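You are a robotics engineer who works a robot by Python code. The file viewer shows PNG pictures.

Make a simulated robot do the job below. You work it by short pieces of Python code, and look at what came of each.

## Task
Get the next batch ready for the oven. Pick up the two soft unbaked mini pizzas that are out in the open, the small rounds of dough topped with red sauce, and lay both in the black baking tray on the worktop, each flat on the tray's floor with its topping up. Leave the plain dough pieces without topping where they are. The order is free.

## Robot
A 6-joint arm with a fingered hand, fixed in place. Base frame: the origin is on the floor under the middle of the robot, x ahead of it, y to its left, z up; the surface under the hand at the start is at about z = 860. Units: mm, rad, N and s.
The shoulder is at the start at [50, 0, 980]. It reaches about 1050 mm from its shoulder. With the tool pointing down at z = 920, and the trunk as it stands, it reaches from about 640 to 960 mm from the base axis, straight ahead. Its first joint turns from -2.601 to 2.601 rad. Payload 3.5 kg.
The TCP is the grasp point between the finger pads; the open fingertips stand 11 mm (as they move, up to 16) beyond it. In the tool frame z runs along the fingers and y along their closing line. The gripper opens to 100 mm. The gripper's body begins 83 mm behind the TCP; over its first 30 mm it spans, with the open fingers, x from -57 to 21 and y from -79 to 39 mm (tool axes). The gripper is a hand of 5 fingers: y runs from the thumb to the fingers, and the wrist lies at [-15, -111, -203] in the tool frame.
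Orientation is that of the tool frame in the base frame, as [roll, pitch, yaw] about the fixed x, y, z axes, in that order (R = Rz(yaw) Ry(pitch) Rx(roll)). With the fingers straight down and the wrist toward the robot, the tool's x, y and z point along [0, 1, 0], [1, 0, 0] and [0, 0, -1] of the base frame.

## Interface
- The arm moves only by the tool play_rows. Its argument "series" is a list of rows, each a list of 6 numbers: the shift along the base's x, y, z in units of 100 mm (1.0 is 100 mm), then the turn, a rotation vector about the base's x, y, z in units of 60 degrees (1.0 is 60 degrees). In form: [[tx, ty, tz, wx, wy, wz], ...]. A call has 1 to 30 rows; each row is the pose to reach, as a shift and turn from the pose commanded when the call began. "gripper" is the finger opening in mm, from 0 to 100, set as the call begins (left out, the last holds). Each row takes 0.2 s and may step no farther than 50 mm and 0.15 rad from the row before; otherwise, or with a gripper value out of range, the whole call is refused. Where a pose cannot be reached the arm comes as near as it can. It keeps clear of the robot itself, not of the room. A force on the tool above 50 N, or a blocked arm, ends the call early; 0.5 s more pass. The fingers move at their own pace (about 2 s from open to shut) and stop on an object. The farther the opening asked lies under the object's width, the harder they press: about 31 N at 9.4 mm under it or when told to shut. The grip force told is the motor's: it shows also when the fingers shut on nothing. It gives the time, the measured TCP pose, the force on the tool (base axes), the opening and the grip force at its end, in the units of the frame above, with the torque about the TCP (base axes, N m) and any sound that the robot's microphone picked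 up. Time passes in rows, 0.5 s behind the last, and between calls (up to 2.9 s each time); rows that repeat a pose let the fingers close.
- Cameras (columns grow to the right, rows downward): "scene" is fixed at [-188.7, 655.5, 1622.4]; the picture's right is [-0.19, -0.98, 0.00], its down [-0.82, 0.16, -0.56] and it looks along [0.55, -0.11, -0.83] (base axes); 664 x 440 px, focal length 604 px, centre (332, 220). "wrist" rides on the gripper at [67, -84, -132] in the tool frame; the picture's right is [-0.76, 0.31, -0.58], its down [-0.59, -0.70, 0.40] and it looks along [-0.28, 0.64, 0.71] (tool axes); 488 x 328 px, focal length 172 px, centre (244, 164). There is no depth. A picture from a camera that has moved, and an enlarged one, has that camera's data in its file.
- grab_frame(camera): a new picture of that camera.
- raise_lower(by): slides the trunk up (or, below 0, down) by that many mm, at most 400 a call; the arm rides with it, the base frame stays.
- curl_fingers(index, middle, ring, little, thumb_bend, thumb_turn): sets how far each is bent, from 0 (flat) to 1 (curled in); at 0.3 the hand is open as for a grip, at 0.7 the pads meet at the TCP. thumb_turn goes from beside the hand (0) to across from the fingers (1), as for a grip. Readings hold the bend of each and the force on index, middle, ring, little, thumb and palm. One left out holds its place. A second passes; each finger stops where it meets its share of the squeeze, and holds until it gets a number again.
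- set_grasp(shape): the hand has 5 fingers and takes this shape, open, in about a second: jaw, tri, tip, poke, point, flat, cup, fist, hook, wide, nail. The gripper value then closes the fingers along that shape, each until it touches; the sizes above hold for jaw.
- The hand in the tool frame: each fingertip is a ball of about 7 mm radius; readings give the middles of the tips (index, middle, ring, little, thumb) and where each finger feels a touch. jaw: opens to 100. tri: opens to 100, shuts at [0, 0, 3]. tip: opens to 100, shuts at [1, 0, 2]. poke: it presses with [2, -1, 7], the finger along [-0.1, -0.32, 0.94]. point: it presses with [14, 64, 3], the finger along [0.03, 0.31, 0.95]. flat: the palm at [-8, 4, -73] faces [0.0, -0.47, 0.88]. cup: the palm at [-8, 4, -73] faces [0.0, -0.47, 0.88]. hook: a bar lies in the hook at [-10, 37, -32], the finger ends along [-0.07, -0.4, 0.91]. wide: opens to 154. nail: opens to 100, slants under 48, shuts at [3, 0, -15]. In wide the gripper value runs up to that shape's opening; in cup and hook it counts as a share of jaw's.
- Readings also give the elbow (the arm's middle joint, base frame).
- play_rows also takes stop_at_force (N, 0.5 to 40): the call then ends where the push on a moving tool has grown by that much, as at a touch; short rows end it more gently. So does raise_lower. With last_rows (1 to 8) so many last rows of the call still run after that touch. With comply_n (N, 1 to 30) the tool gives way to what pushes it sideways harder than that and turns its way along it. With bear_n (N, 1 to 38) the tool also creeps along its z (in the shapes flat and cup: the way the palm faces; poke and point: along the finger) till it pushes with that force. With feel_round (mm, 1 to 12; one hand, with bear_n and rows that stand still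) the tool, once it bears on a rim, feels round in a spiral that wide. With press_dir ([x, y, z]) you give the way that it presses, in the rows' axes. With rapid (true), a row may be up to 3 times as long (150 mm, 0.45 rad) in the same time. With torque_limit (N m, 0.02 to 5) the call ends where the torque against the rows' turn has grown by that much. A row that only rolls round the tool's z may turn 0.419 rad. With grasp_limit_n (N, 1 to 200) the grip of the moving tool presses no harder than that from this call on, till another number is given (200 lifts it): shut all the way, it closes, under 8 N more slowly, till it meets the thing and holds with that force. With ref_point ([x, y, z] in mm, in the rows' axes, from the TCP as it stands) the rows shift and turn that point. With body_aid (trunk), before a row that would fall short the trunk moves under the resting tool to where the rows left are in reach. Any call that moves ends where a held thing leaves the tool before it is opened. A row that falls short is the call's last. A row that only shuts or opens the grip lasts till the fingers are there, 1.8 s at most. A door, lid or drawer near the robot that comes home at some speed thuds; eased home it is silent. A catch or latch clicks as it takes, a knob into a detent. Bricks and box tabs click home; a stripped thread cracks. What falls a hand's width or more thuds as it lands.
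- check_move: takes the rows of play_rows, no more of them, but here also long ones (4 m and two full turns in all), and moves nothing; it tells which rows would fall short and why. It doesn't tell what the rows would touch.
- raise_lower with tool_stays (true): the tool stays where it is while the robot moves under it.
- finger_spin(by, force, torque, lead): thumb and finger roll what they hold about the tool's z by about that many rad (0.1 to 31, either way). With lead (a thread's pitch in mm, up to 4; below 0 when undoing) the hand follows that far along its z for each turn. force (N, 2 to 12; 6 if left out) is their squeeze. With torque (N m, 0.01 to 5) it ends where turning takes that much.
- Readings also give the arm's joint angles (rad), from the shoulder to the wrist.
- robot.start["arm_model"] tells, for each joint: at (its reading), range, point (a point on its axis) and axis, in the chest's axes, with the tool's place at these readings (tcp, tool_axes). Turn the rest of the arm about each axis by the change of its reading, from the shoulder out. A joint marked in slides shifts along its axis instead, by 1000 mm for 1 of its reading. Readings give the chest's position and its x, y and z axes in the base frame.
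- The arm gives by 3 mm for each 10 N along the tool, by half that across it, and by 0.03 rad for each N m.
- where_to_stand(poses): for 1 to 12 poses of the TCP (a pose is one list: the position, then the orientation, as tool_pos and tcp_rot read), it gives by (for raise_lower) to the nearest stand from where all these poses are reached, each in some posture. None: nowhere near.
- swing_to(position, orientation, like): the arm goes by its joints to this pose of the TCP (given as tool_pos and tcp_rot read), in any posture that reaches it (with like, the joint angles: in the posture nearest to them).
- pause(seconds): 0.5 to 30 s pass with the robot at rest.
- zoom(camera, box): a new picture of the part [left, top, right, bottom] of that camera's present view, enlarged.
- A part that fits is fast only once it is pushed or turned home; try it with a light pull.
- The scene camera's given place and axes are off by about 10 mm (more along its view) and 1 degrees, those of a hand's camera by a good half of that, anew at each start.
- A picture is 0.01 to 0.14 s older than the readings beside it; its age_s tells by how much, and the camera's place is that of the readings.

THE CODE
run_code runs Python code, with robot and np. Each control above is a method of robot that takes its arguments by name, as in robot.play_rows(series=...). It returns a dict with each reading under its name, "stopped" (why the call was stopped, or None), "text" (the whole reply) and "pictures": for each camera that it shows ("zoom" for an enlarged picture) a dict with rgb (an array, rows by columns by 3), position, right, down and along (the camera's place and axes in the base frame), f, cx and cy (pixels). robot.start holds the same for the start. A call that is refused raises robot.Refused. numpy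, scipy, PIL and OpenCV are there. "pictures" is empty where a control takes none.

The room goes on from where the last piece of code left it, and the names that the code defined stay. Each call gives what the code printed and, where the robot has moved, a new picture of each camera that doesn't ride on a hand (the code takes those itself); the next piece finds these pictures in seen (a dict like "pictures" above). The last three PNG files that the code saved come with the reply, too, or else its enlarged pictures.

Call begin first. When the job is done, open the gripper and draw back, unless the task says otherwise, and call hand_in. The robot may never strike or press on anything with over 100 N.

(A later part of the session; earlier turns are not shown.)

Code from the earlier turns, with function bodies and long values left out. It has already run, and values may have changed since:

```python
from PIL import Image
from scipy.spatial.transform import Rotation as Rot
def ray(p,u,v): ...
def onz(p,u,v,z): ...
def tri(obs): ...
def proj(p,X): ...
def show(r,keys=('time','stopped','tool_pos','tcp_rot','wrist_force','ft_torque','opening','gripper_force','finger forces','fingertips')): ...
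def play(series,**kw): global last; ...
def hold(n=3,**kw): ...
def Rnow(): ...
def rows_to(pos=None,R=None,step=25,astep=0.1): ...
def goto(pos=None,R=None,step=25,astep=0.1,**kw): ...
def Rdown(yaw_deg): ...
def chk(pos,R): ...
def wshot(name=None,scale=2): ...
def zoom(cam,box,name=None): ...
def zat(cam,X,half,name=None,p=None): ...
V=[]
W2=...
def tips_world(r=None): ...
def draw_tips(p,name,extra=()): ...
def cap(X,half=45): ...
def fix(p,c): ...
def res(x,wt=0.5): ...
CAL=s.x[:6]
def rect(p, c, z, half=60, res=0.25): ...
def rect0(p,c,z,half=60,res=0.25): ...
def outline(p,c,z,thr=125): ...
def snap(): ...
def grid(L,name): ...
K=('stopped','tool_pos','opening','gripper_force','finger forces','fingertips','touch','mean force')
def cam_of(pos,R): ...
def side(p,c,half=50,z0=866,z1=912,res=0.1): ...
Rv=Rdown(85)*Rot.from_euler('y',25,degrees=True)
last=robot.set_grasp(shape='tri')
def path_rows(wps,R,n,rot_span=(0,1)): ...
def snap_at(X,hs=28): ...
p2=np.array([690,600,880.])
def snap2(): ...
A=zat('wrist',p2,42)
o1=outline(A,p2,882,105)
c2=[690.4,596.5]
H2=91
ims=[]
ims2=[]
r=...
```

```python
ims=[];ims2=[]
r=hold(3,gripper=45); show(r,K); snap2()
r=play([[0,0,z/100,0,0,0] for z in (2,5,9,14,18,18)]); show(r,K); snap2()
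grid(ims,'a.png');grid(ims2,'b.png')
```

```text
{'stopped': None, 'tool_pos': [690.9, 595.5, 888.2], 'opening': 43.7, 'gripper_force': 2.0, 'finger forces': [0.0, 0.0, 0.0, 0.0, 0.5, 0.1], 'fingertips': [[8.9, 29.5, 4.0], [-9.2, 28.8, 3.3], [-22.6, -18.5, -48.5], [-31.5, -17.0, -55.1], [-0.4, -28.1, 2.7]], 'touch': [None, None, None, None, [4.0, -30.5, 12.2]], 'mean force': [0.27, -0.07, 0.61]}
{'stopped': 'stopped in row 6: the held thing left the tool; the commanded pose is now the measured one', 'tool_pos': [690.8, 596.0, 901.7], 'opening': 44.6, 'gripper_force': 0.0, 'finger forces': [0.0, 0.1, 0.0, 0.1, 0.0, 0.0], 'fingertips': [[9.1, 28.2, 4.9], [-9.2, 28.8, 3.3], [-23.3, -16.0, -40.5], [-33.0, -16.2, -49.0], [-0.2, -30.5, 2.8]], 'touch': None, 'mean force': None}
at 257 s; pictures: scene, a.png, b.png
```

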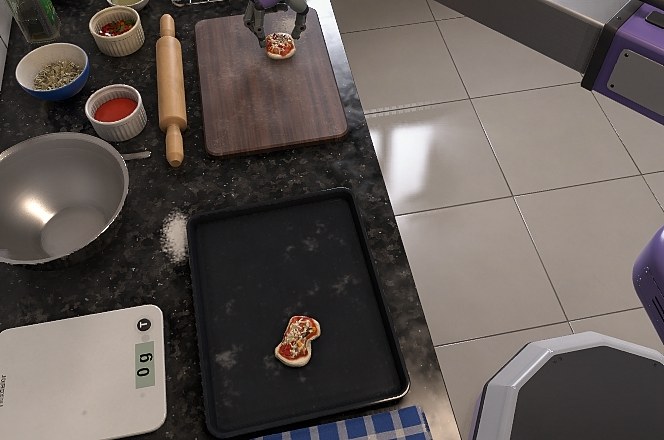

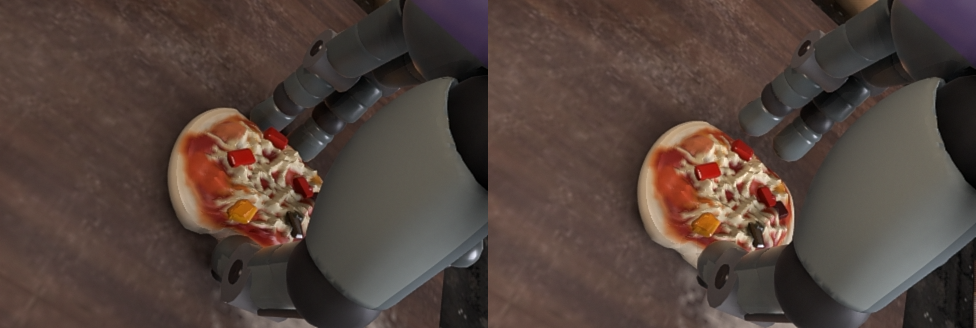

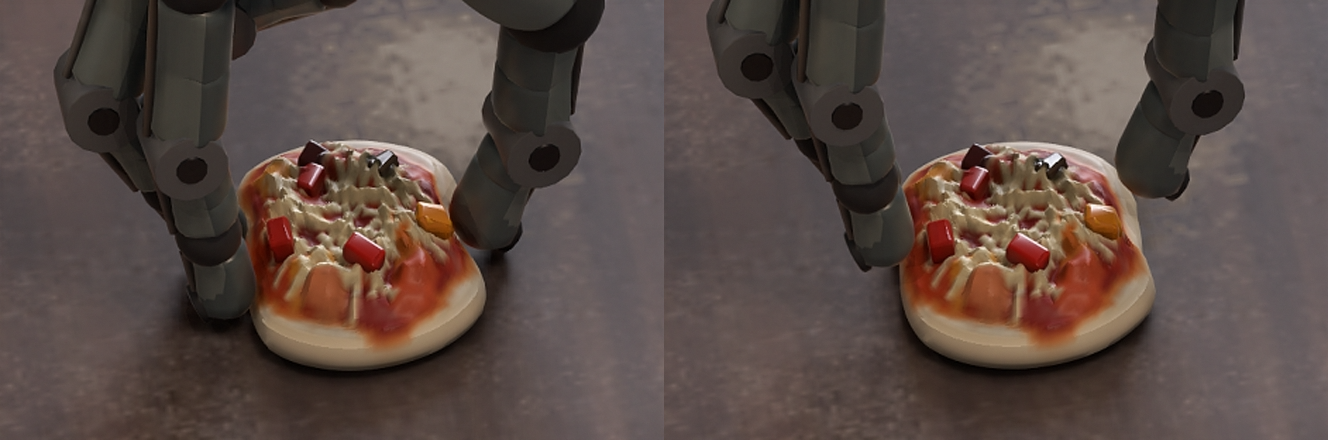

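```python
r=play([[0,0,z/100,0,0,0] for z in (4,10,20,30,40,48)],gripper=100); hold(2)
A=zat('wrist',p2,42)
o1=outline(A,p2,882,105)
Image.fromarray(o1[1]).resize((720,720)).save('r.png')
goto([560,600,1000],Rdown(85),step=35)
goto([280,620,1000],Rv,step=35); hold(2)
ims=[]
def handpic():
    ims.append(zat('scene',np.array(last['tool_pos'])+Rnow().apply([0,10,-35])+[0,-13,0],55)['rgb'])
last=robot.set_grasp(shape='flat'); show(last,('fingertips','bend')); handpic()
last=robot.set_grasp(shape='fist'); show(last,('fingertips','bend')); handpic()
last=robot.curl_fingers(thumb_bend=0,thumb_turn=0); last=robot.curl_fingers(index=0.9,middle=0.9,ring=0.9,little=0.9); hold(2); show(last,('fingertips','bend','finger forces')); handpic()
last=robot.curl_fingers(index=1,middle=1,ring=1,little=1); hold(2); show(last,('fingertips','bend','finger forces')); handpic()
grid(ims,'a.png')
```

```text
centre [689.2 595.3] area 3121 axes [57.1 70.1] long heading 4 {0: 67.2, 15: 67.9, 30: 68.5, 45: 67.7, 60: 64.8, 75: 60.1, 90: 54.2, 105: 58.9, 120: 63.0, 135: 65.1, 150: 66.2, 165: 66.9}
{'fingertips': [[11.1, 89.9, -23.9], [-10.5, 95.8, -15.2], [-32.5, 84.6, -18.5], [-55.0, 63.5, -30.1], [47.7, 51.3, -43.2]], 'bend': [0.03, 0.04, 0.09, 0.13, 0.7, 0.15]}
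{'fingertips': [[4.4, -14.8, -41.9], [-9.6, -17.7, -40.6], [-24.2, -21.7, -46.5], [-36.2, -16.7, -46.3], [20.7, 18.8, -17.1]], 'bend': [0.98, 0.97, 0.97, 0.95, 0.94, 0.65]}
{'fingertips': [[4.4, -17.0, -46.0], [-9.6, -17.5, -39.7], [-23.8, -20.1, -40.9], [-39.2, -20.7, -47.0], [35.0, -32.6, 1.7]], 'bend': [1.0, 0.96, 0.94, 0.96, 0.35, 0.76], 'finger forces': [0.1, 0.0, 0.0, 0.0, 0.0, 0.0]}
{'fingertips': [[4.1, -16.1, -46.0], [-9.7, -18.6, -45.2], [-24.1, -22.1, -49.3], [-39.6, -21.8, -52.8], [41.5, -64.7, -4.9]], 'bend': [1.0, 1.0, 0.99, 1.0, 0.13, 0.75], 'finger forces': [0.0, 0.1, 0.1, 0.0, 0.1, 0.0]}
at 271 s; pictures: scene, r.png, a.png
```

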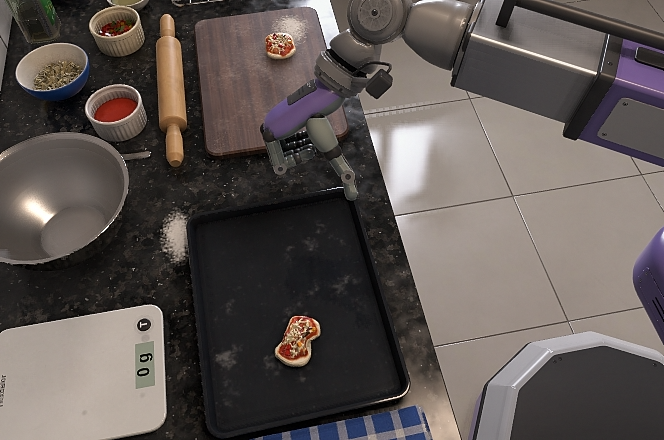

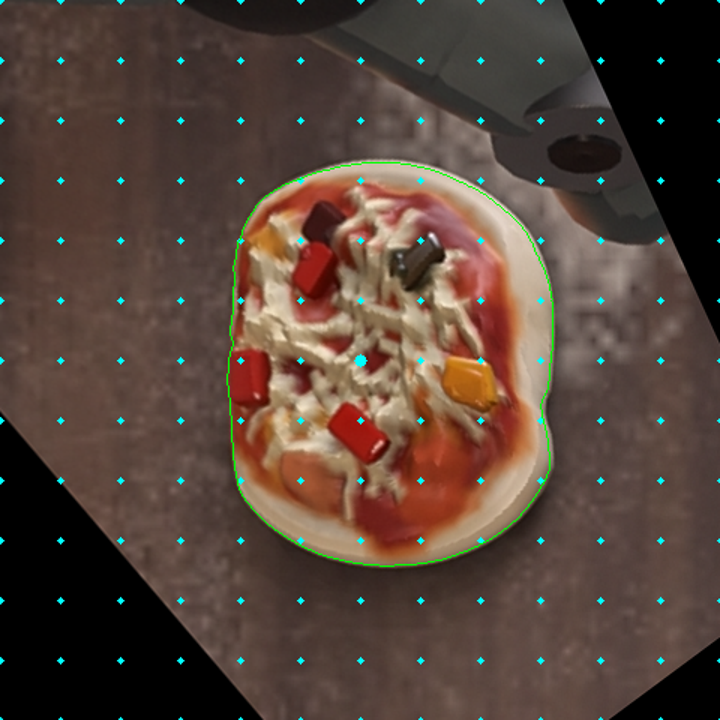

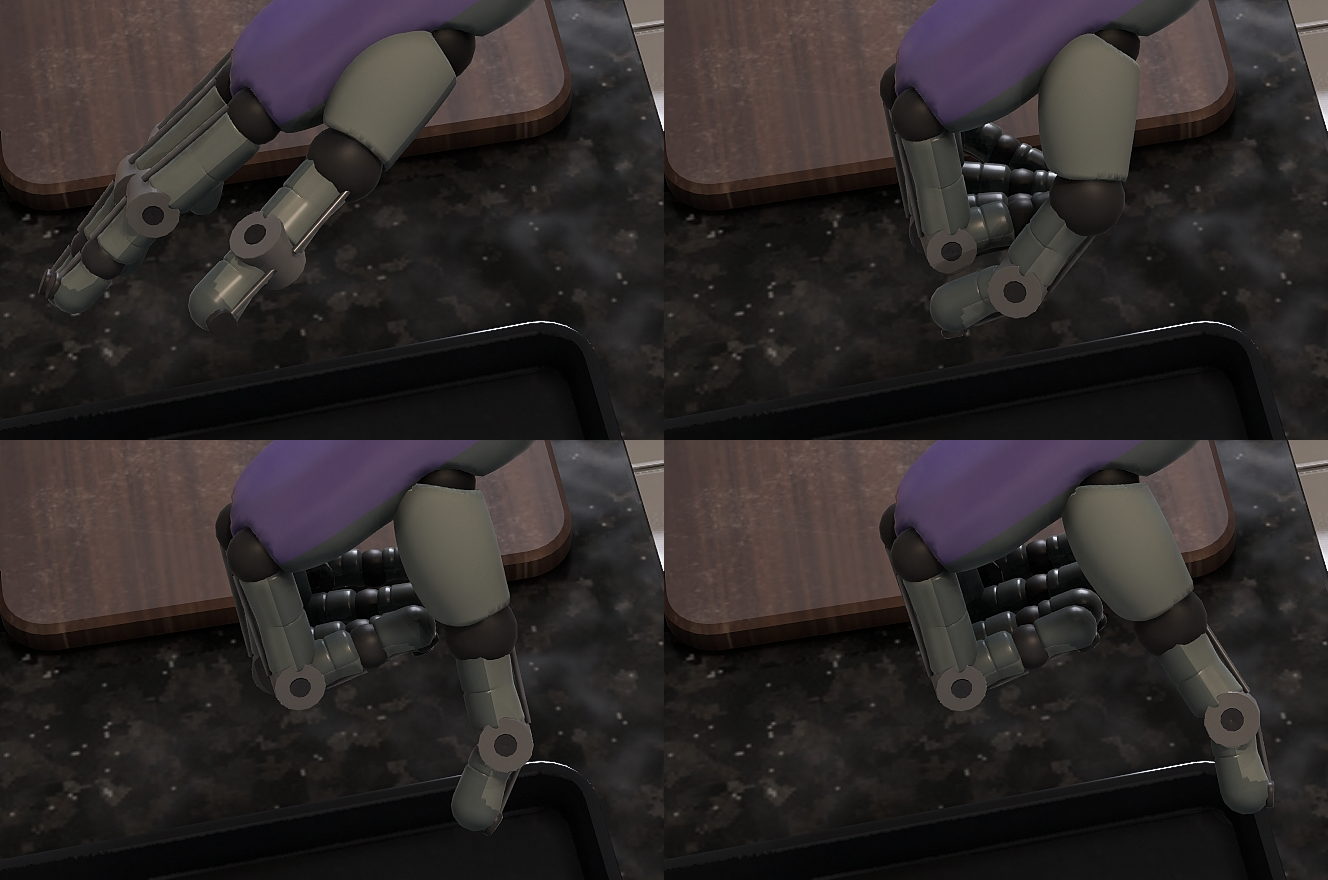

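```python
last=robot.set_grasp(shape='tri'); hold(4,gripper=100); show(last,K)
goto([400,610,1000],Rdown(30),step=35)
goto([470,595,950],Rdown(20),step=25); hold(2)
E=zat('wrist',[460,600,875],60)
Image.fromarray(np.hstack([rect(fix(E,CAL),[460,600],875),rect(fix(V[2],CAL),[460,600],875),rect(fix(W2,CAL),[460,600],875)])).save('r.png')
for pos,h in (([689,595,888],15),([689,595,888],10),([689,595,888],5),([600,595,888],10),([490,595,888],5),([490,595,888],0)):
    print(pos,h,chk(pos,Rdown(h)).split('\n')[0][:150])
print(last['trunk travel left (down, up)'])
```

```text
{'stopped': None, 'tool_pos': [280.2, 620.4, 998.7], 'opening': 99.6, 'gripper_force': 0.2, 'finger forces': [0.1, 0.0, 0.1, 0.1, 0.1, 0.1], 'fingertips': [[9.2, 55.1, 0.1], [-8.9, 57.0, 4.2], [-24.1, -16.5, -41.3], [-34.0, -16.4, -48.4], [0.3, -57.2, 3.0]], 'touch': None, 'mean force': [0.36, 0.02, -0.03]}
[689, 595, 888] 15 every row is in reach
[689, 595, 888] 10 every row is in reach
[689, 595, 888] 5 every row is in reach
[600, 595, 888] 10 every row is in reach
[490, 595, 888] 5 every row is in reach
[490, 595, 888] 0 every row is in reach
[-623.0, 87.0]
at 278 s; pictures: scene, r.png
```

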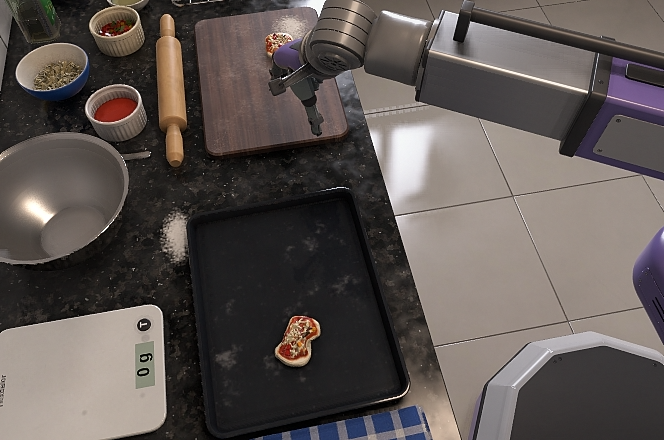

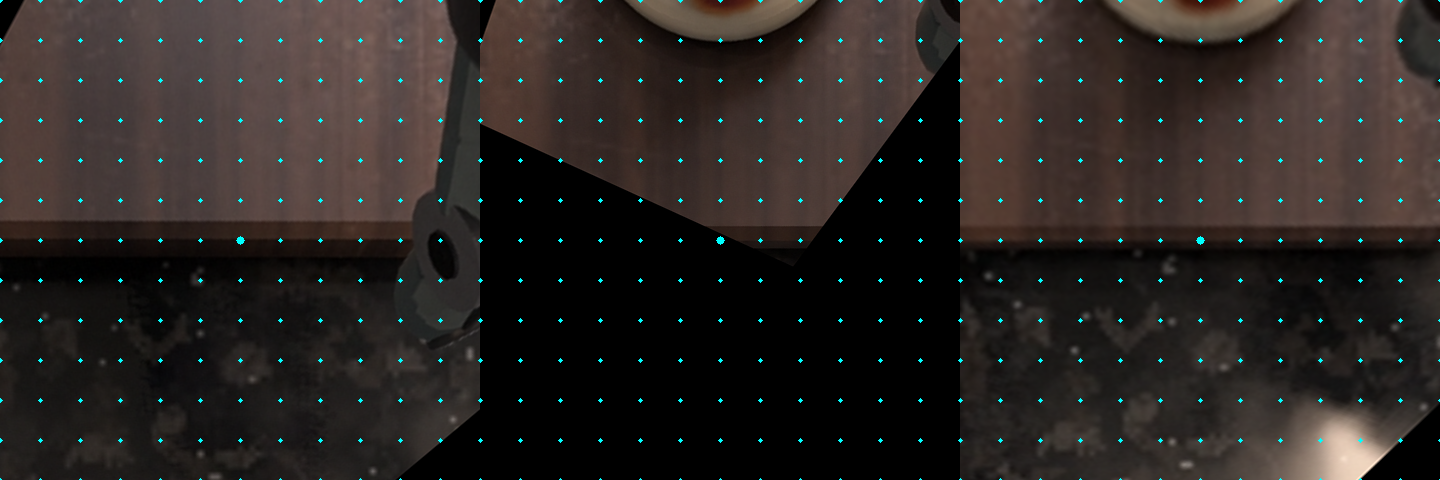

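```python
c2=[689.2,595.3]; H2=6
goto([600,595,950],Rdown(H2+6),step=30)
goto(c2+[935],Rdown(H2),step=25); hold(3,gripper=82); show(last,K); print(last['joint angles'])
goto(c2+[906],Rdown(H2),step=12); hold(2)
r=goto(c2+[884],Rdown(H2),step=1.5,stop_at_force=1.0); show(r,K)
r=play([[0,0,0.014,0,0,0]]*3); show(r,K)
ims=[];ims2=[]
r=hold(3,gripper=70); r=hold(3,gripper=63); show(r,K); snap2()
r=play([[-x/100,0,0,0,0,0] for x in (2,6,12,19,26,33,38,40,40)]); show(r,K); snap_at([649,595,890],26)
grid(ims,'a.png');grid(ims2,'b.png')
```

```text
{'stopped': None, 'tool_pos': [688.1, 594.4, 934.2], 'opening': 82.2, 'gripper_force': 0.0, 'finger forces': [0.0, 0.0, 0.0, 0.0, 0.0, 0.0], 'fingertips': [[9.1, 47.2, 2.4], [-7.8, 48.3, 3.6], [-24.7, -16.1, -39.9], [-34.0, -16.4, -48.4], [0.2, -49.2, 2.9]], 'touch': None, 'mean force': [0.12, 0.01, -0.02]}
[-0.82, 1.585, 0.0, 0.293, -0.452, -1.108, 0.819]
{'stopped': "stopped in row 15: the force on the tool changed by as much as was asked; the commanded pose now lies on the row's line, as far along as the tool got", 'tool_pos': [688.0, 595.4, 887.8], 'opening': 81.9, 'gripper_force': 0.2, 'finger forces': [0.0, 0.0, 0.0, 0.0, 1.2, 0.1], 'fingertips': [[9.1, 47.2, 2.4], [-7.8, 48.3, 3.6], [-24.7, -16.1, -39.9], [-34.0, -16.4, -48.4], [0.2, -49.2, 2.9]], 'touch': [None, None, None, None, [3.7, -52.4, 11.3]], 'mean force': None}
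{'stopped': None, 'tool_pos': [690.0, 596.5, 889.7], 'opening': 82.0, 'gripper_force': 0.1, 'finger forces': [0.0, 0.0, 0.0, 0.0, 0.1, 0.0], 'fingertips': [[9.1, 47.2, 2.4], [-7.8, 48.3, 3.6], [-24.7, -16.1, -39.9], [-34.0, -16.4, -48.4], [0.2, -49.2, 2.9]], 'touch': None, 'mean force': [0.05, -0.27, 0.29]}
{'stopped': None, 'tool_pos': [690.1, 596.4, 889.6], 'opening': 64.5, 'gripper_force': 0.0, 'finger forces': [0.0, 0.0, 0.1, 0.0, 0.0, 0.0], 'fingertips': [[9.5, 38.8, 4.0], [-8.5, 38.3, 4.0], [-23.2, -17.9, -40.3], [-32.8, -16.4, -48.9], [-0.8, -39.3, 3.4]], 'touch': None, 'mean force': [-0.27, 0.05, 0.16]}
{'stopped': None, 'tool_pos': [648.9, 595.3, 888.8], 'opening': 65.8, 'gripper_force': 0.1, 'finger forces': [0.0, 0.0, 0.0, 0.0, 0.0, 0.1], 'fingertips': [[9.1, 40.2, 3.6], [-9.1, 38.9, 4.6], [-23.2, -17.9, -40.3], [-32.8, -16.4, -48.9], [-0.8, -39.3, 3.4]], 'touch': None, 'mean force': None}
at 292 s; pictures: scene, a.png, b.png
```

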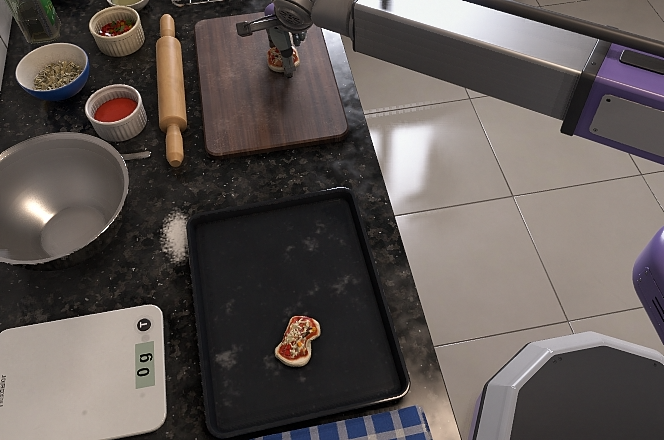

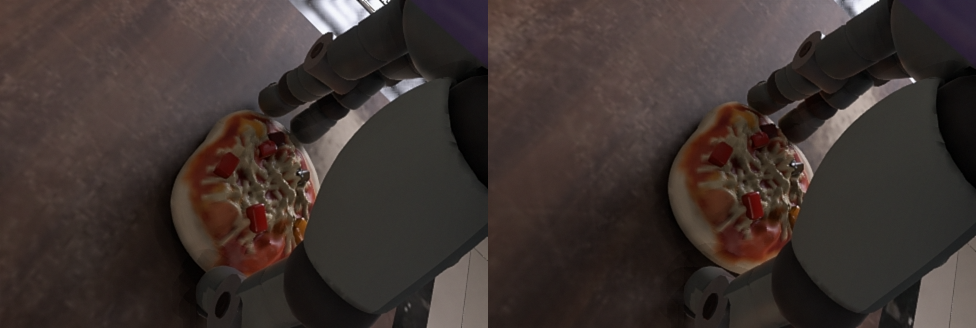

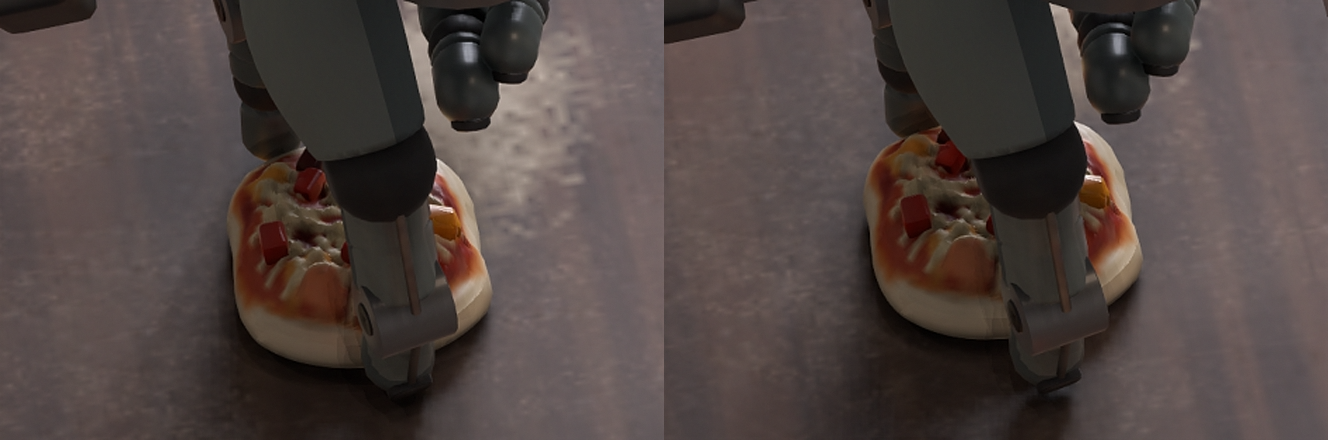

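```python
ims=[];ims2=[]
rows=path_rows([[540,595.3,889.2]],Rdown(4),18); r=play(rows); show(r,K); snap_at([545,595,890],26)
rows=path_rows([[482,595.3,889.2]],Rdown(2),12); r=play(rows); hold(2); show(last,K); snap_at([485,595,890],26)
grid(ims,'a.png');grid(ims2,'b.png')
E=zat('wrist',[485,595,880],55)
Image.fromarray(rect(fix(E,CAL),[480,595],880)).resize((720,720)).save('r.png')
```

```text
{'stopped': None, 'tool_pos': [541.7, 594.8, 890.1], 'opening': 65.8, 'gripper_force': 0.1, 'finger forces': [0.0, 0.0, 0.0, 0.0, 0.1, 0.1], 'fingertips': [[9.1, 40.2, 3.6], [-9.3, 39.4, 3.3], [-23.2, -17.9, -40.3], [-32.8, -16.4, -48.9], [-0.8, -39.3, 3.4]], 'touch': None, 'mean force': None}
{'stopped': None, 'tool_pos': [480.2, 596.5, 888.2], 'opening': 65.9, 'gripper_force': 0.1, 'finger forces': [0.1, 0.0, 0.0, 0.1, 0.0, 0.0], 'fingertips': [[9.1, 40.2, 3.6], [-9.0, 39.0, 2.6], [-23.2, -17.9, -40.3], [-32.8, -16.4, -48.9], [-0.8, -39.3, 3.4]], 'touch': None, 'mean force': [0.25, 0.23, -0.04]}
at 300 s; pictures: scene, a.png, b.png, r.png
```

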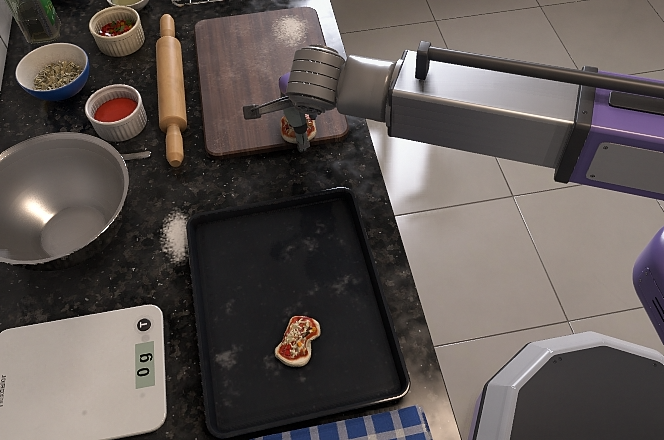

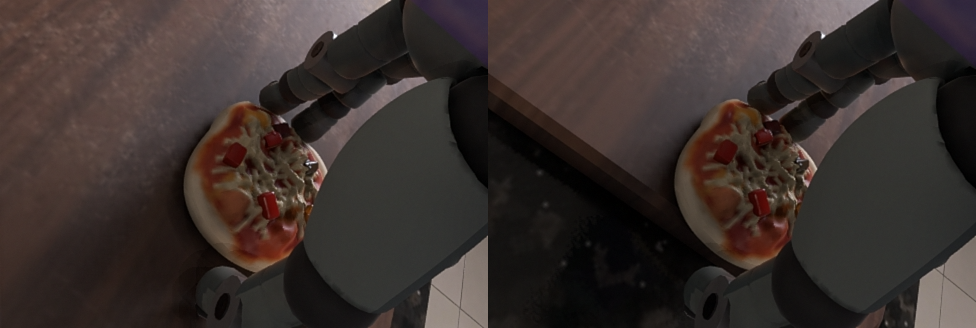

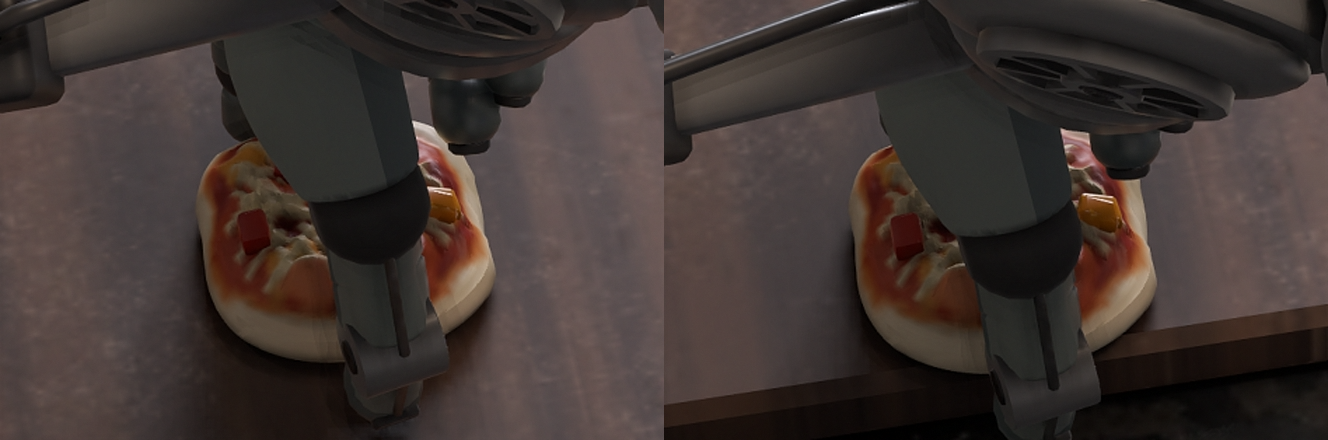

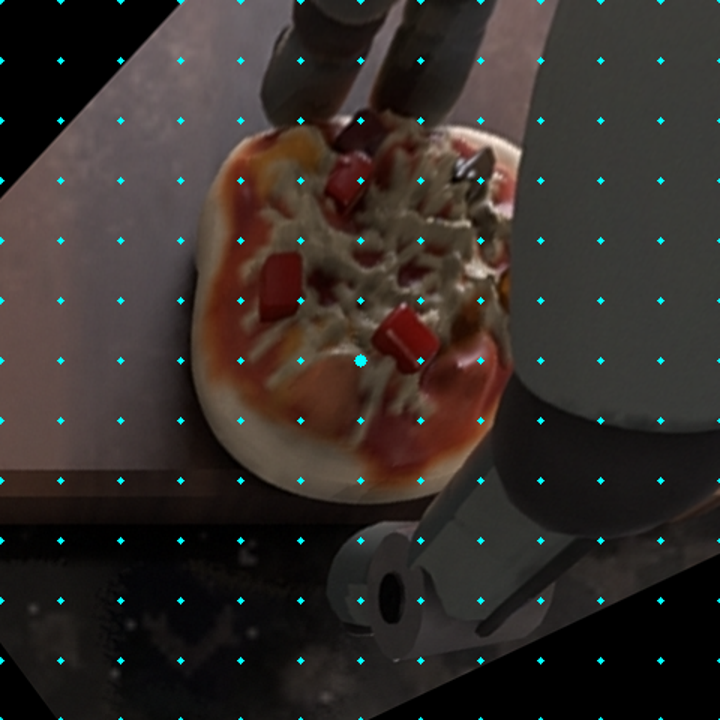

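```python
ims=[];ims2=[]
r=play([[-x/100,0,0.003,0,0,0] for x in (2,4,6,6,6)]); show(r,K)
r=play([[0,0,0,0,0,0],[0.02,0,0.02,0,0,0],[0.04,0,0.04,0,0,0],[0.06,0,0.06,0,0,0]],gripper=84); show(r,K)
RT=Rdown(1)*Rot.from_euler('x',-7,degrees=True)
print(chk([479,595.5,883],RT))
goto([479,595.5,894],RT,astep=0.04); hold(3,gripper=78); show(last,K); print(tips_world().round(1))
r=goto([479,595.5,878],RT,step=1.5,stop_at_force=1.0); show(r,K); print(tips_world().round(1))
snap_at([485,595,885],26)
grid(ims,'a.png');grid(ims2,'b.png')
E=zat('wrist',[485,595,880],55)
Image.fromarray(rect(fix(E,CAL),[480,595],880)).resize((720,720)).save('r.png')
```

```text
{'stopped': None, 'tool_pos': [474.6, 596.6, 888.8], 'opening': 65.9, 'gripper_force': 0.1, 'finger forces': [0.0, 0.0, 0.1, 0.0, 0.1, 0.0], 'fingertips': [[9.1, 40.2, 3.6], [-9.0, 39.0, 2.6], [-23.2, -17.9, -40.3], [-32.8, -16.4, -48.9], [-0.8, -39.3, 3.4]], 'touch': None, 'mean force': [0.78, 0.02, 0.55]}
{'stopped': None, 'tool_pos': [478.6, 597.6, 894.6], 'opening': 84.4, 'gripper_force': 0.1, 'finger forces': [0.0, 0.0, 0.1, 0.0, 0.1, 0.0], 'fingertips': [[8.9, 48.9, 1.5], [-8.5, 48.8, 3.7], [-23.2, -17.9, -40.3], [-32.8, -16.4, -48.9], [0.0, -50.0, 2.9]], 'touch': None, 'mean force': None}
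every row is in reach
fingertips at the last pose, as now bent (base frame): [[530.0, 604.0, 887.0], [531.0, 586.0, 885.0], [460.0, 571.0, 922.0], [460.0, 561.0, 930.0], [432.0, 593.0, 874.0]]
{'stopped': None, 'tool_pos': [481.3, 594.6, 894.8], 'opening': 74.9, 'gripper_force': 0.2, 'finger forces': [0.0, 0.0, 0.0, 0.1, 0.1, 0.1], 'fingertips': [[8.9, 46.3, 3.3], [-8.5, 46.0, 3.3], [-24.6, -16.5, -40.5], [-33.5, -15.8, -48.4], [1.4, -46.9, 3.9]], 'touch': None, 'mean force': [-0.37, 0.19, -0.15]}
[[527.5 604.3 897. ]
 [527.5 586.9 897. ]
 [460.5 569.7 933.1]
 [460.4 560.8 941. ]
 [435.2 595.2 885.3]]
{'stopped': "stopped in row 12: the force on the tool changed by as much as was asked; the commanded pose now lies on the row's line, as far along as the tool got", 'tool_pos': [478.8, 594.9, 879.9], 'opening': 77.7, 'gripper_force': 0.0, 'finger forces': [0.1, 0.8, 0.0, 0.0, 0.0, 0.0], 'fingertips': [[8.9, 46.3, 3.3], [-8.5, 46.0, 3.3], [-24.6, -16.5, -40.5], [-33.5, -15.8, -48.4], [1.4, -46.9, 3.9]], 'touch': [None, [-10.9, 48.9, 10.7], None, None, None], 'mean force': None}
[[525.  604.6 882.2]
 [525.  587.2 882.2]
 [457.9 570.  918.1]
 [457.8 561.1 926.1]
 [432.7 595.5 870.3]]
at 307 s; pictures: scene, a.png, b.png, r.png
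```

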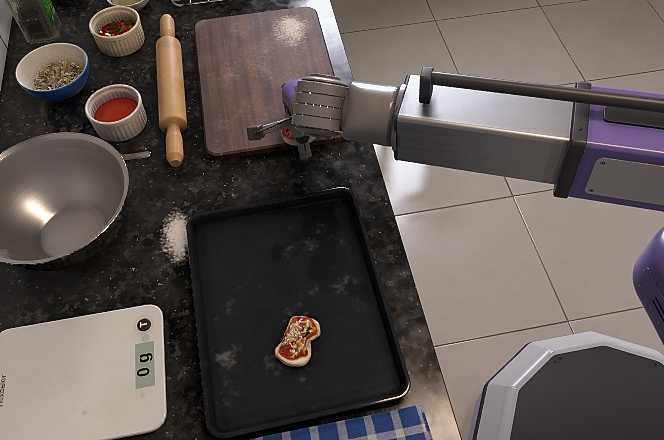

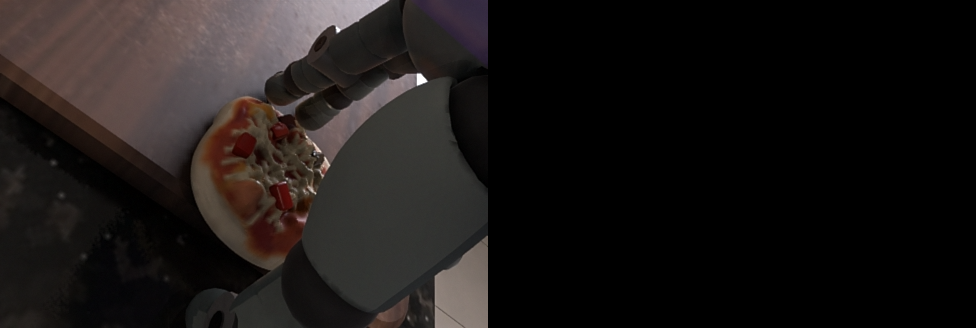

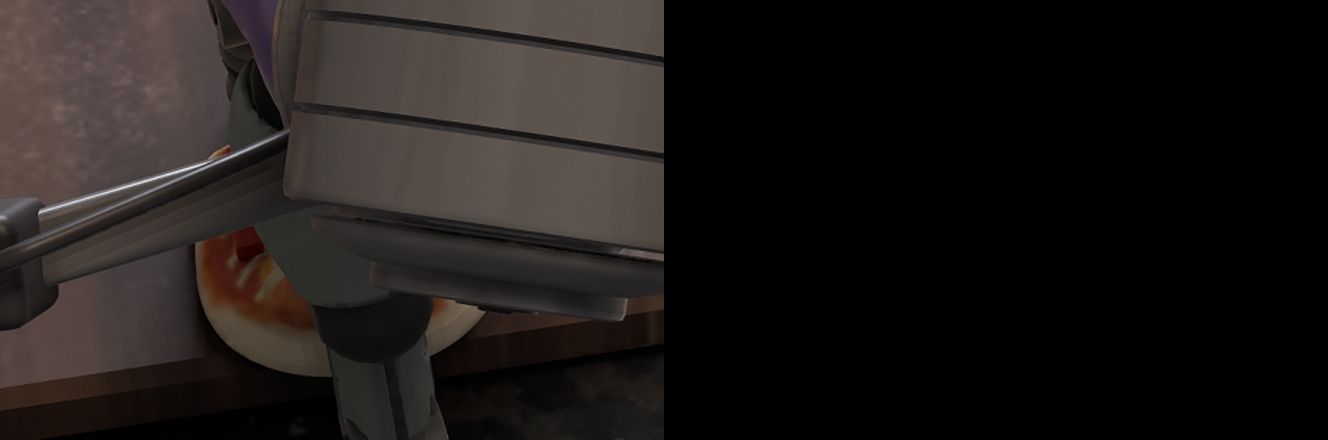

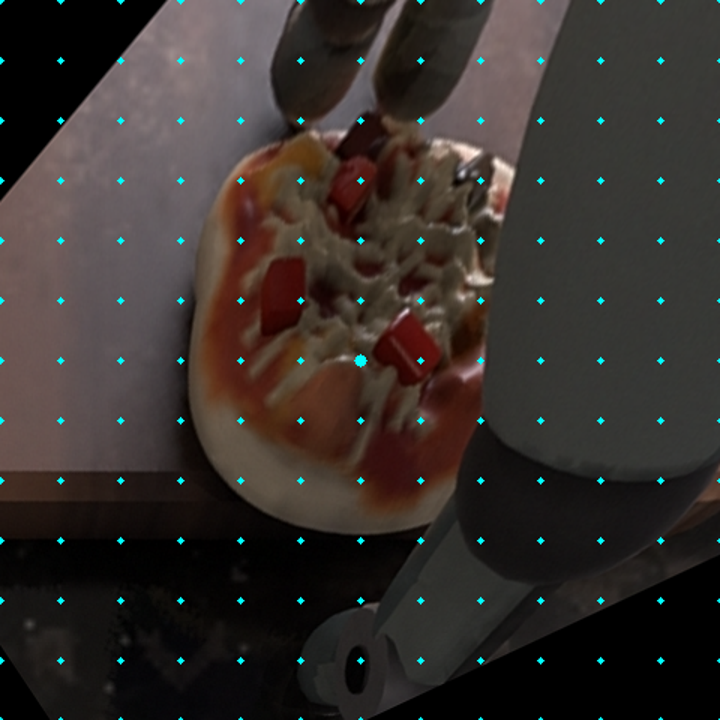

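```python
ims=[];ims2=[]
def wz(): ims.append(zoom('wrist',[150,115,330,236])['rgb'])
r=play([[0.03,0,0.025,0,0,0]]*3); show(r,K)
r=hold(3,gripper=66); show(r,K); print(tips_world()[[0,1,4]].round(1)); wz()
for g in (60,55):
    if max(last['finger forces'])>0.4: r=play([[0,0,0.008,0,0,0]]*3)
    r=hold(3,gripper=g); show(r,K); print(tips_world()[[0,1,4]].round(1)); wz()
grid(ims,'a.png')
zat('scene',[480,582,880],26,'b.png')
```

```text
{'stopped': None, 'tool_pos': [482.5, 595.4, 883.4], 'opening': 78.3, 'gripper_force': 0.1, 'finger forces': [0.0, 0.0, 0.0, 0.1, 0.1, 0.0], 'fingertips': [[8.9, 46.3, 3.3], [-8.5, 46.0, 3.3], [-24.6, -16.5, -40.5], [-33.5, -15.8, -48.4], [1.4, -46.9, 3.9]], 'touch': None, 'mean force': [0.26, -0.08, 0.07]}
{'stopped': None, 'tool_pos': [482.5, 595.5, 883.5], 'opening': 65.6, 'gripper_force': 0.0, 'finger forces': [0.0, 0.1, 0.0, 0.0, 0.1, 0.0], 'fingertips': [[8.0, 40.5, 4.2], [-9.6, 39.8, 4.7], [-24.4, -16.5, -39.7], [-32.8, -14.8, -48.8], [-0.2, -40.8, 3.5]], 'touch': None, 'mean force': [0.11, -0.11, -0.06]}
[[523.1 604.2 884.1]
 [522.7 586.6 883.6]
 [442.4 594.6 875.2]]
{'stopped': None, 'tool_pos': [482.4, 595.5, 883.5], 'opening': 60.1, 'gripper_force': 0.1, 'finger forces': [0.0, 0.0, 0.0, 0.0, 0.0, 0.0], 'fingertips': [[9.4, 35.4, 4.5], [-8.7, 37.6, 3.9], [-23.4, -16.2, -41.0], [-33.3, -15.0, -48.5], [-1.1, -38.7, 3.3]], 'touch': None, 'mean force': [-0.04, -0.15, -0.21]}
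[[517.9 605.5 883.2]
 [520.3 587.5 884.1]
 [444.4 593.7 875.6]]
{'stopped': None, 'tool_pos': [482.6, 595.5, 883.4], 'opening': 52.3, 'gripper_force': 0.4, 'finger forces': [0.0, 0.1, 0.0, 0.0, 0.1, 0.0], 'fingertips': [[8.5, 31.9, 3.2], [-8.8, 32.1, 2.7], [-22.4, -16.6, -45.1], [-33.0, -15.6, -52.6], [0.6, -33.6, 2.3]], 'touch': None, 'mean force': [0.15, -0.14, -0.12]}
[[514.5 604.6 884. ]
 [514.9 587.3 884.6]
 [449.5 595.5 877.1]]
at 312 s; pictures: scene, a.png, b.png
```

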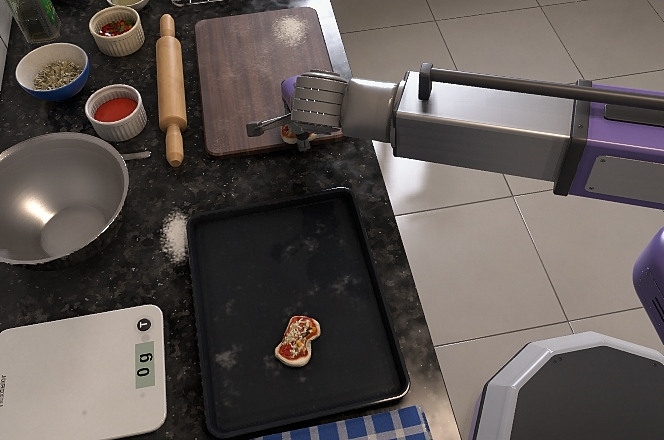

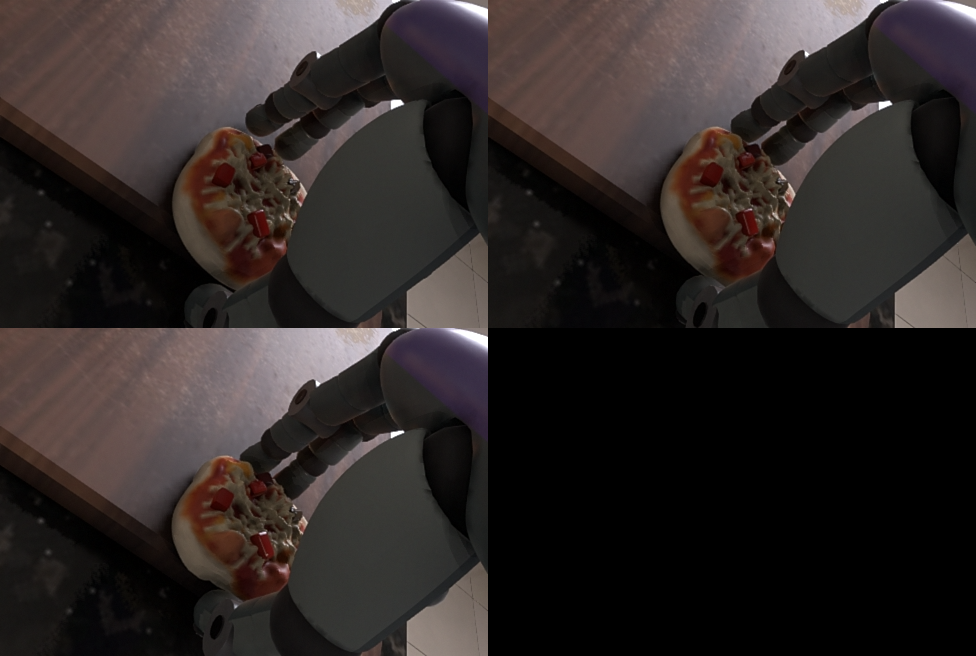

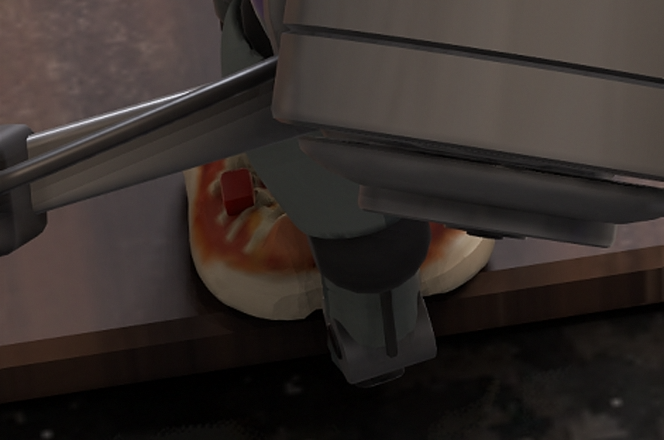

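```python
ims=[];ims2=[]
r=play([[0,0,-0.012,0,0,0]]*3); show(r,K)
r=hold(3,gripper=49.5); show(r,K); print(tips_world()[[0,1,4]].round(1)); wz()
r=play([[x/100,0,z/100,0,0,0] for x,z in ((0,2),(0,5),(0,9),(3,14),(7,19),(10,22),(10,22))]); show(r,K); wz()
r=hold(3); show(r,K); wz()
grid(ims,'a.png')
zat('scene',[490,582,895],30,'b.png')
```

```text
{'stopped': None, 'tool_pos': [482.6, 594.7, 883.3], 'opening': 52.9, 'gripper_force': 0.5, 'finger forces': [0.0, 1.8, 0.0, 0.0, 0.1, 0.1], 'fingertips': [[8.5, 31.9, 3.2], [-9.8, 33.1, 2.7], [-24.2, -16.6, -43.5], [-33.0, -16.6, -50.7], [0.3, -34.5, 3.8]], 'touch': [None, [-10.6, 34.9, 10.8], None, None, None], 'mean force': [0.93, -0.06, 1.79]}
{'stopped': None, 'tool_pos': [482.6, 594.7, 883.6], 'opening': 49.4, 'gripper_force': 1.9, 'finger forces': [0.1, 2.8, 0.1, 0.0, 0.0, 0.0], 'fingertips': [[9.4, 29.9, 4.6], [-9.2, 32.5, 3.8], [-22.9, -17.9, -48.6], [-32.0, -17.4, -56.0], [-0.2, -31.9, 3.2]], 'touch': [None, [-11.4, 35.0, 12.3], None, None, None], 'mean force': [1.3, -0.24, 2.39]}
[[512.7 604.6 882.7]
 [515.5 586.1 883.8]
 [451.3 593.9 876.5]]
{'stopped': None, 'tool_pos': [491.5, 595.1, 903.8], 'opening': 47.4, 'gripper_force': 0.1, 'finger forces': [0.0, 0.0, 0.0, 0.1, 0.0, 0.0], 'fingertips': [[9.2, 28.3, 4.2], [-8.8, 31.1, 4.0], [-23.7, -17.0, -42.2], [-33.0, -16.5, -50.0], [0.3, -31.5, 3.7]], 'touch': None, 'mean force': None}
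{'stopped': None, 'tool_pos': [491.6, 595.2, 903.9], 'opening': 47.4, 'gripper_force': 0.7, 'finger forces': [0.0, 0.0, 0.0, 0.0, 0.0, 0.1], 'fingertips': [[9.2, 28.3, 4.2], [-8.8, 31.1, 4.0], [-24.4, -16.8, -41.9], [-33.0, -16.5, -50.0], [0.3, -31.5, 3.7]], 'touch': None, 'mean force': [-0.05, 0.04, -0.54]}
at 317 s; pictures: scene, a.png, b.png
```

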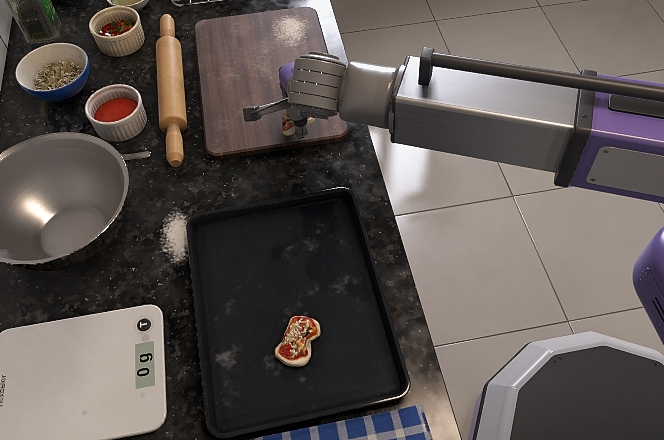

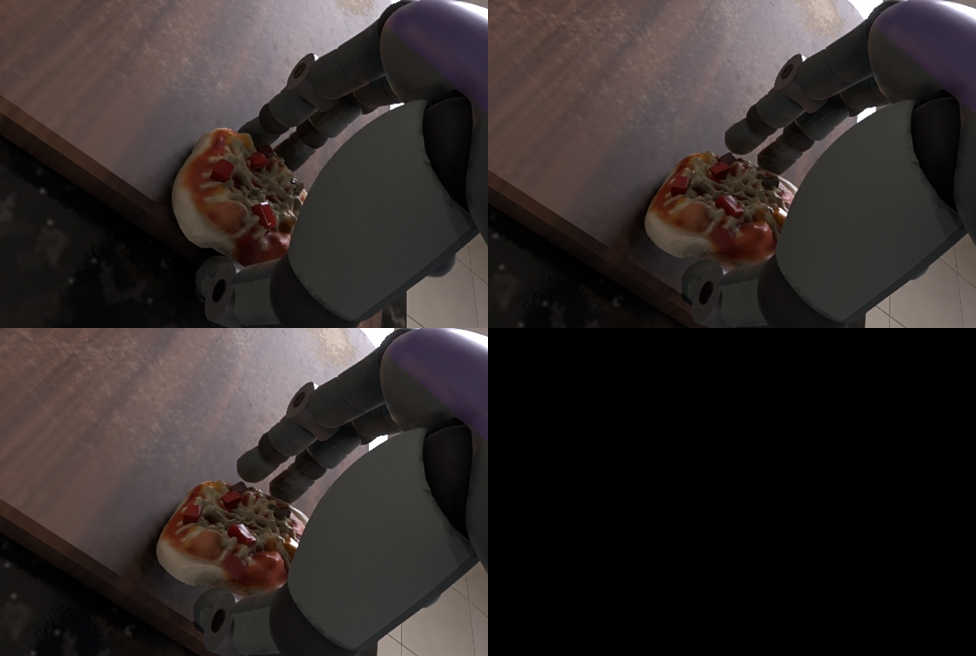

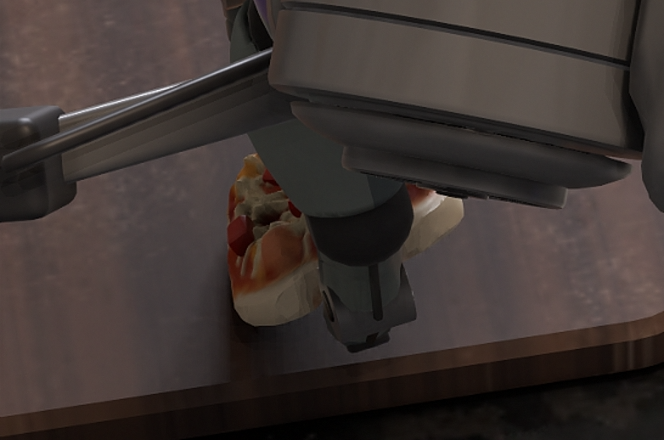

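```python
ims=[];ims2=[]
r=play([[x/100,0,z/100,0,0,0] for x,z in ((-3,-2),(-6,-5),(-8,-8),(-9,-11),(-9,-13),(-9,-13))]); show(r,K); wz()
r=hold(3,gripper=60); show(r,K); wz()
r=hold(3,gripper=80); show(r,K); wz()
goto([485,595,945],RT,step=12); hold(3,gripper=100)
grid(ims,'a.png')
A=zat('wrist',[483,595,882],48)
goto([490,590,950],Rdown(90)); hold(2)
A2=zat('wrist',[483,595,882],48)
o1=outline(A,[483,595],882,90);o2=outline(A2,[483,595],882,100)
Image.fromarray(np.hstack([o1[1],o2[1]])).save('r.png')
zat('scene',[483,582,882],24,'b.png')
```

```text
{'stopped': 'stopped in row 6: the held thing left the tool; the commanded pose is now the measured one', 'tool_pos': [482.2, 595.2, 892.7], 'opening': 50.2, 'gripper_force': 0.1, 'finger forces': [0.0, 0.0, 0.0, 0.0, 0.0, 0.0], 'fingertips': [[9.0, 32.7, 4.1], [-8.6, 32.2, 3.5], [-24.2, -17.0, -41.0], [-34.2, -16.2, -48.6], [-0.1, -33.3, 3.1]], 'touch': None, 'mean force': None}
{'stopped': None, 'tool_pos': [482.3, 595.2, 892.7], 'opening': 59.7, 'gripper_force': 0.2, 'finger forces': [0.0, 0.0, 0.0, 0.0, 0.0, 0.1], 'fingertips': [[9.3, 37.0, 3.6], [-8.8, 37.3, 4.2], [-24.2, -17.0, -41.0], [-34.2, -16.2, -48.6], [-0.4, -37.9, 3.7]], 'touch': None, 'mean force': [0.11, -0.13, 0.04]}
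{'stopped': None, 'tool_pos': [482.3, 595.2, 892.7], 'opening': 79.3, 'gripper_force': 0.0, 'finger forces': [0.0, 0.1, 0.0, 0.0, 0.0, 0.1], 'fingertips': [[8.9, 46.0, 2.6], [-8.7, 46.8, 3.7], [-24.2, -17.0, -41.0], [-34.2, -16.2, -48.6], [-0.1, -48.0, 3.1]], 'touch': None, 'mean force': [0.0, -0.02, -0.1]}
centre [485.2 592.6] area 2885 axes [60.7 62.1] long heading 24 {0: 59.5, 15: 64.2, 30: 67.2, 45: 66.8, 60: 64.3, 75: 59.7, 90: 57.0, 105: 62.4, 120: 64.8, 135: 65.6, 150: 64.8, 165: 60.2}
centre [485.4 593.5] area 3012 axes [61.7 63. ] long heading 60 {0: 59.0, 15: 63.9, 30: 67.4, 45: 67.7, 60: 65.6, 75: 60.8, 90: 60.2, 105: 63.8, 120: 66.0, 135: 65.8, 150: 63.7, 165: 59.7}
at 327 s; pictures: scene, a.png, r.png, b.png
```

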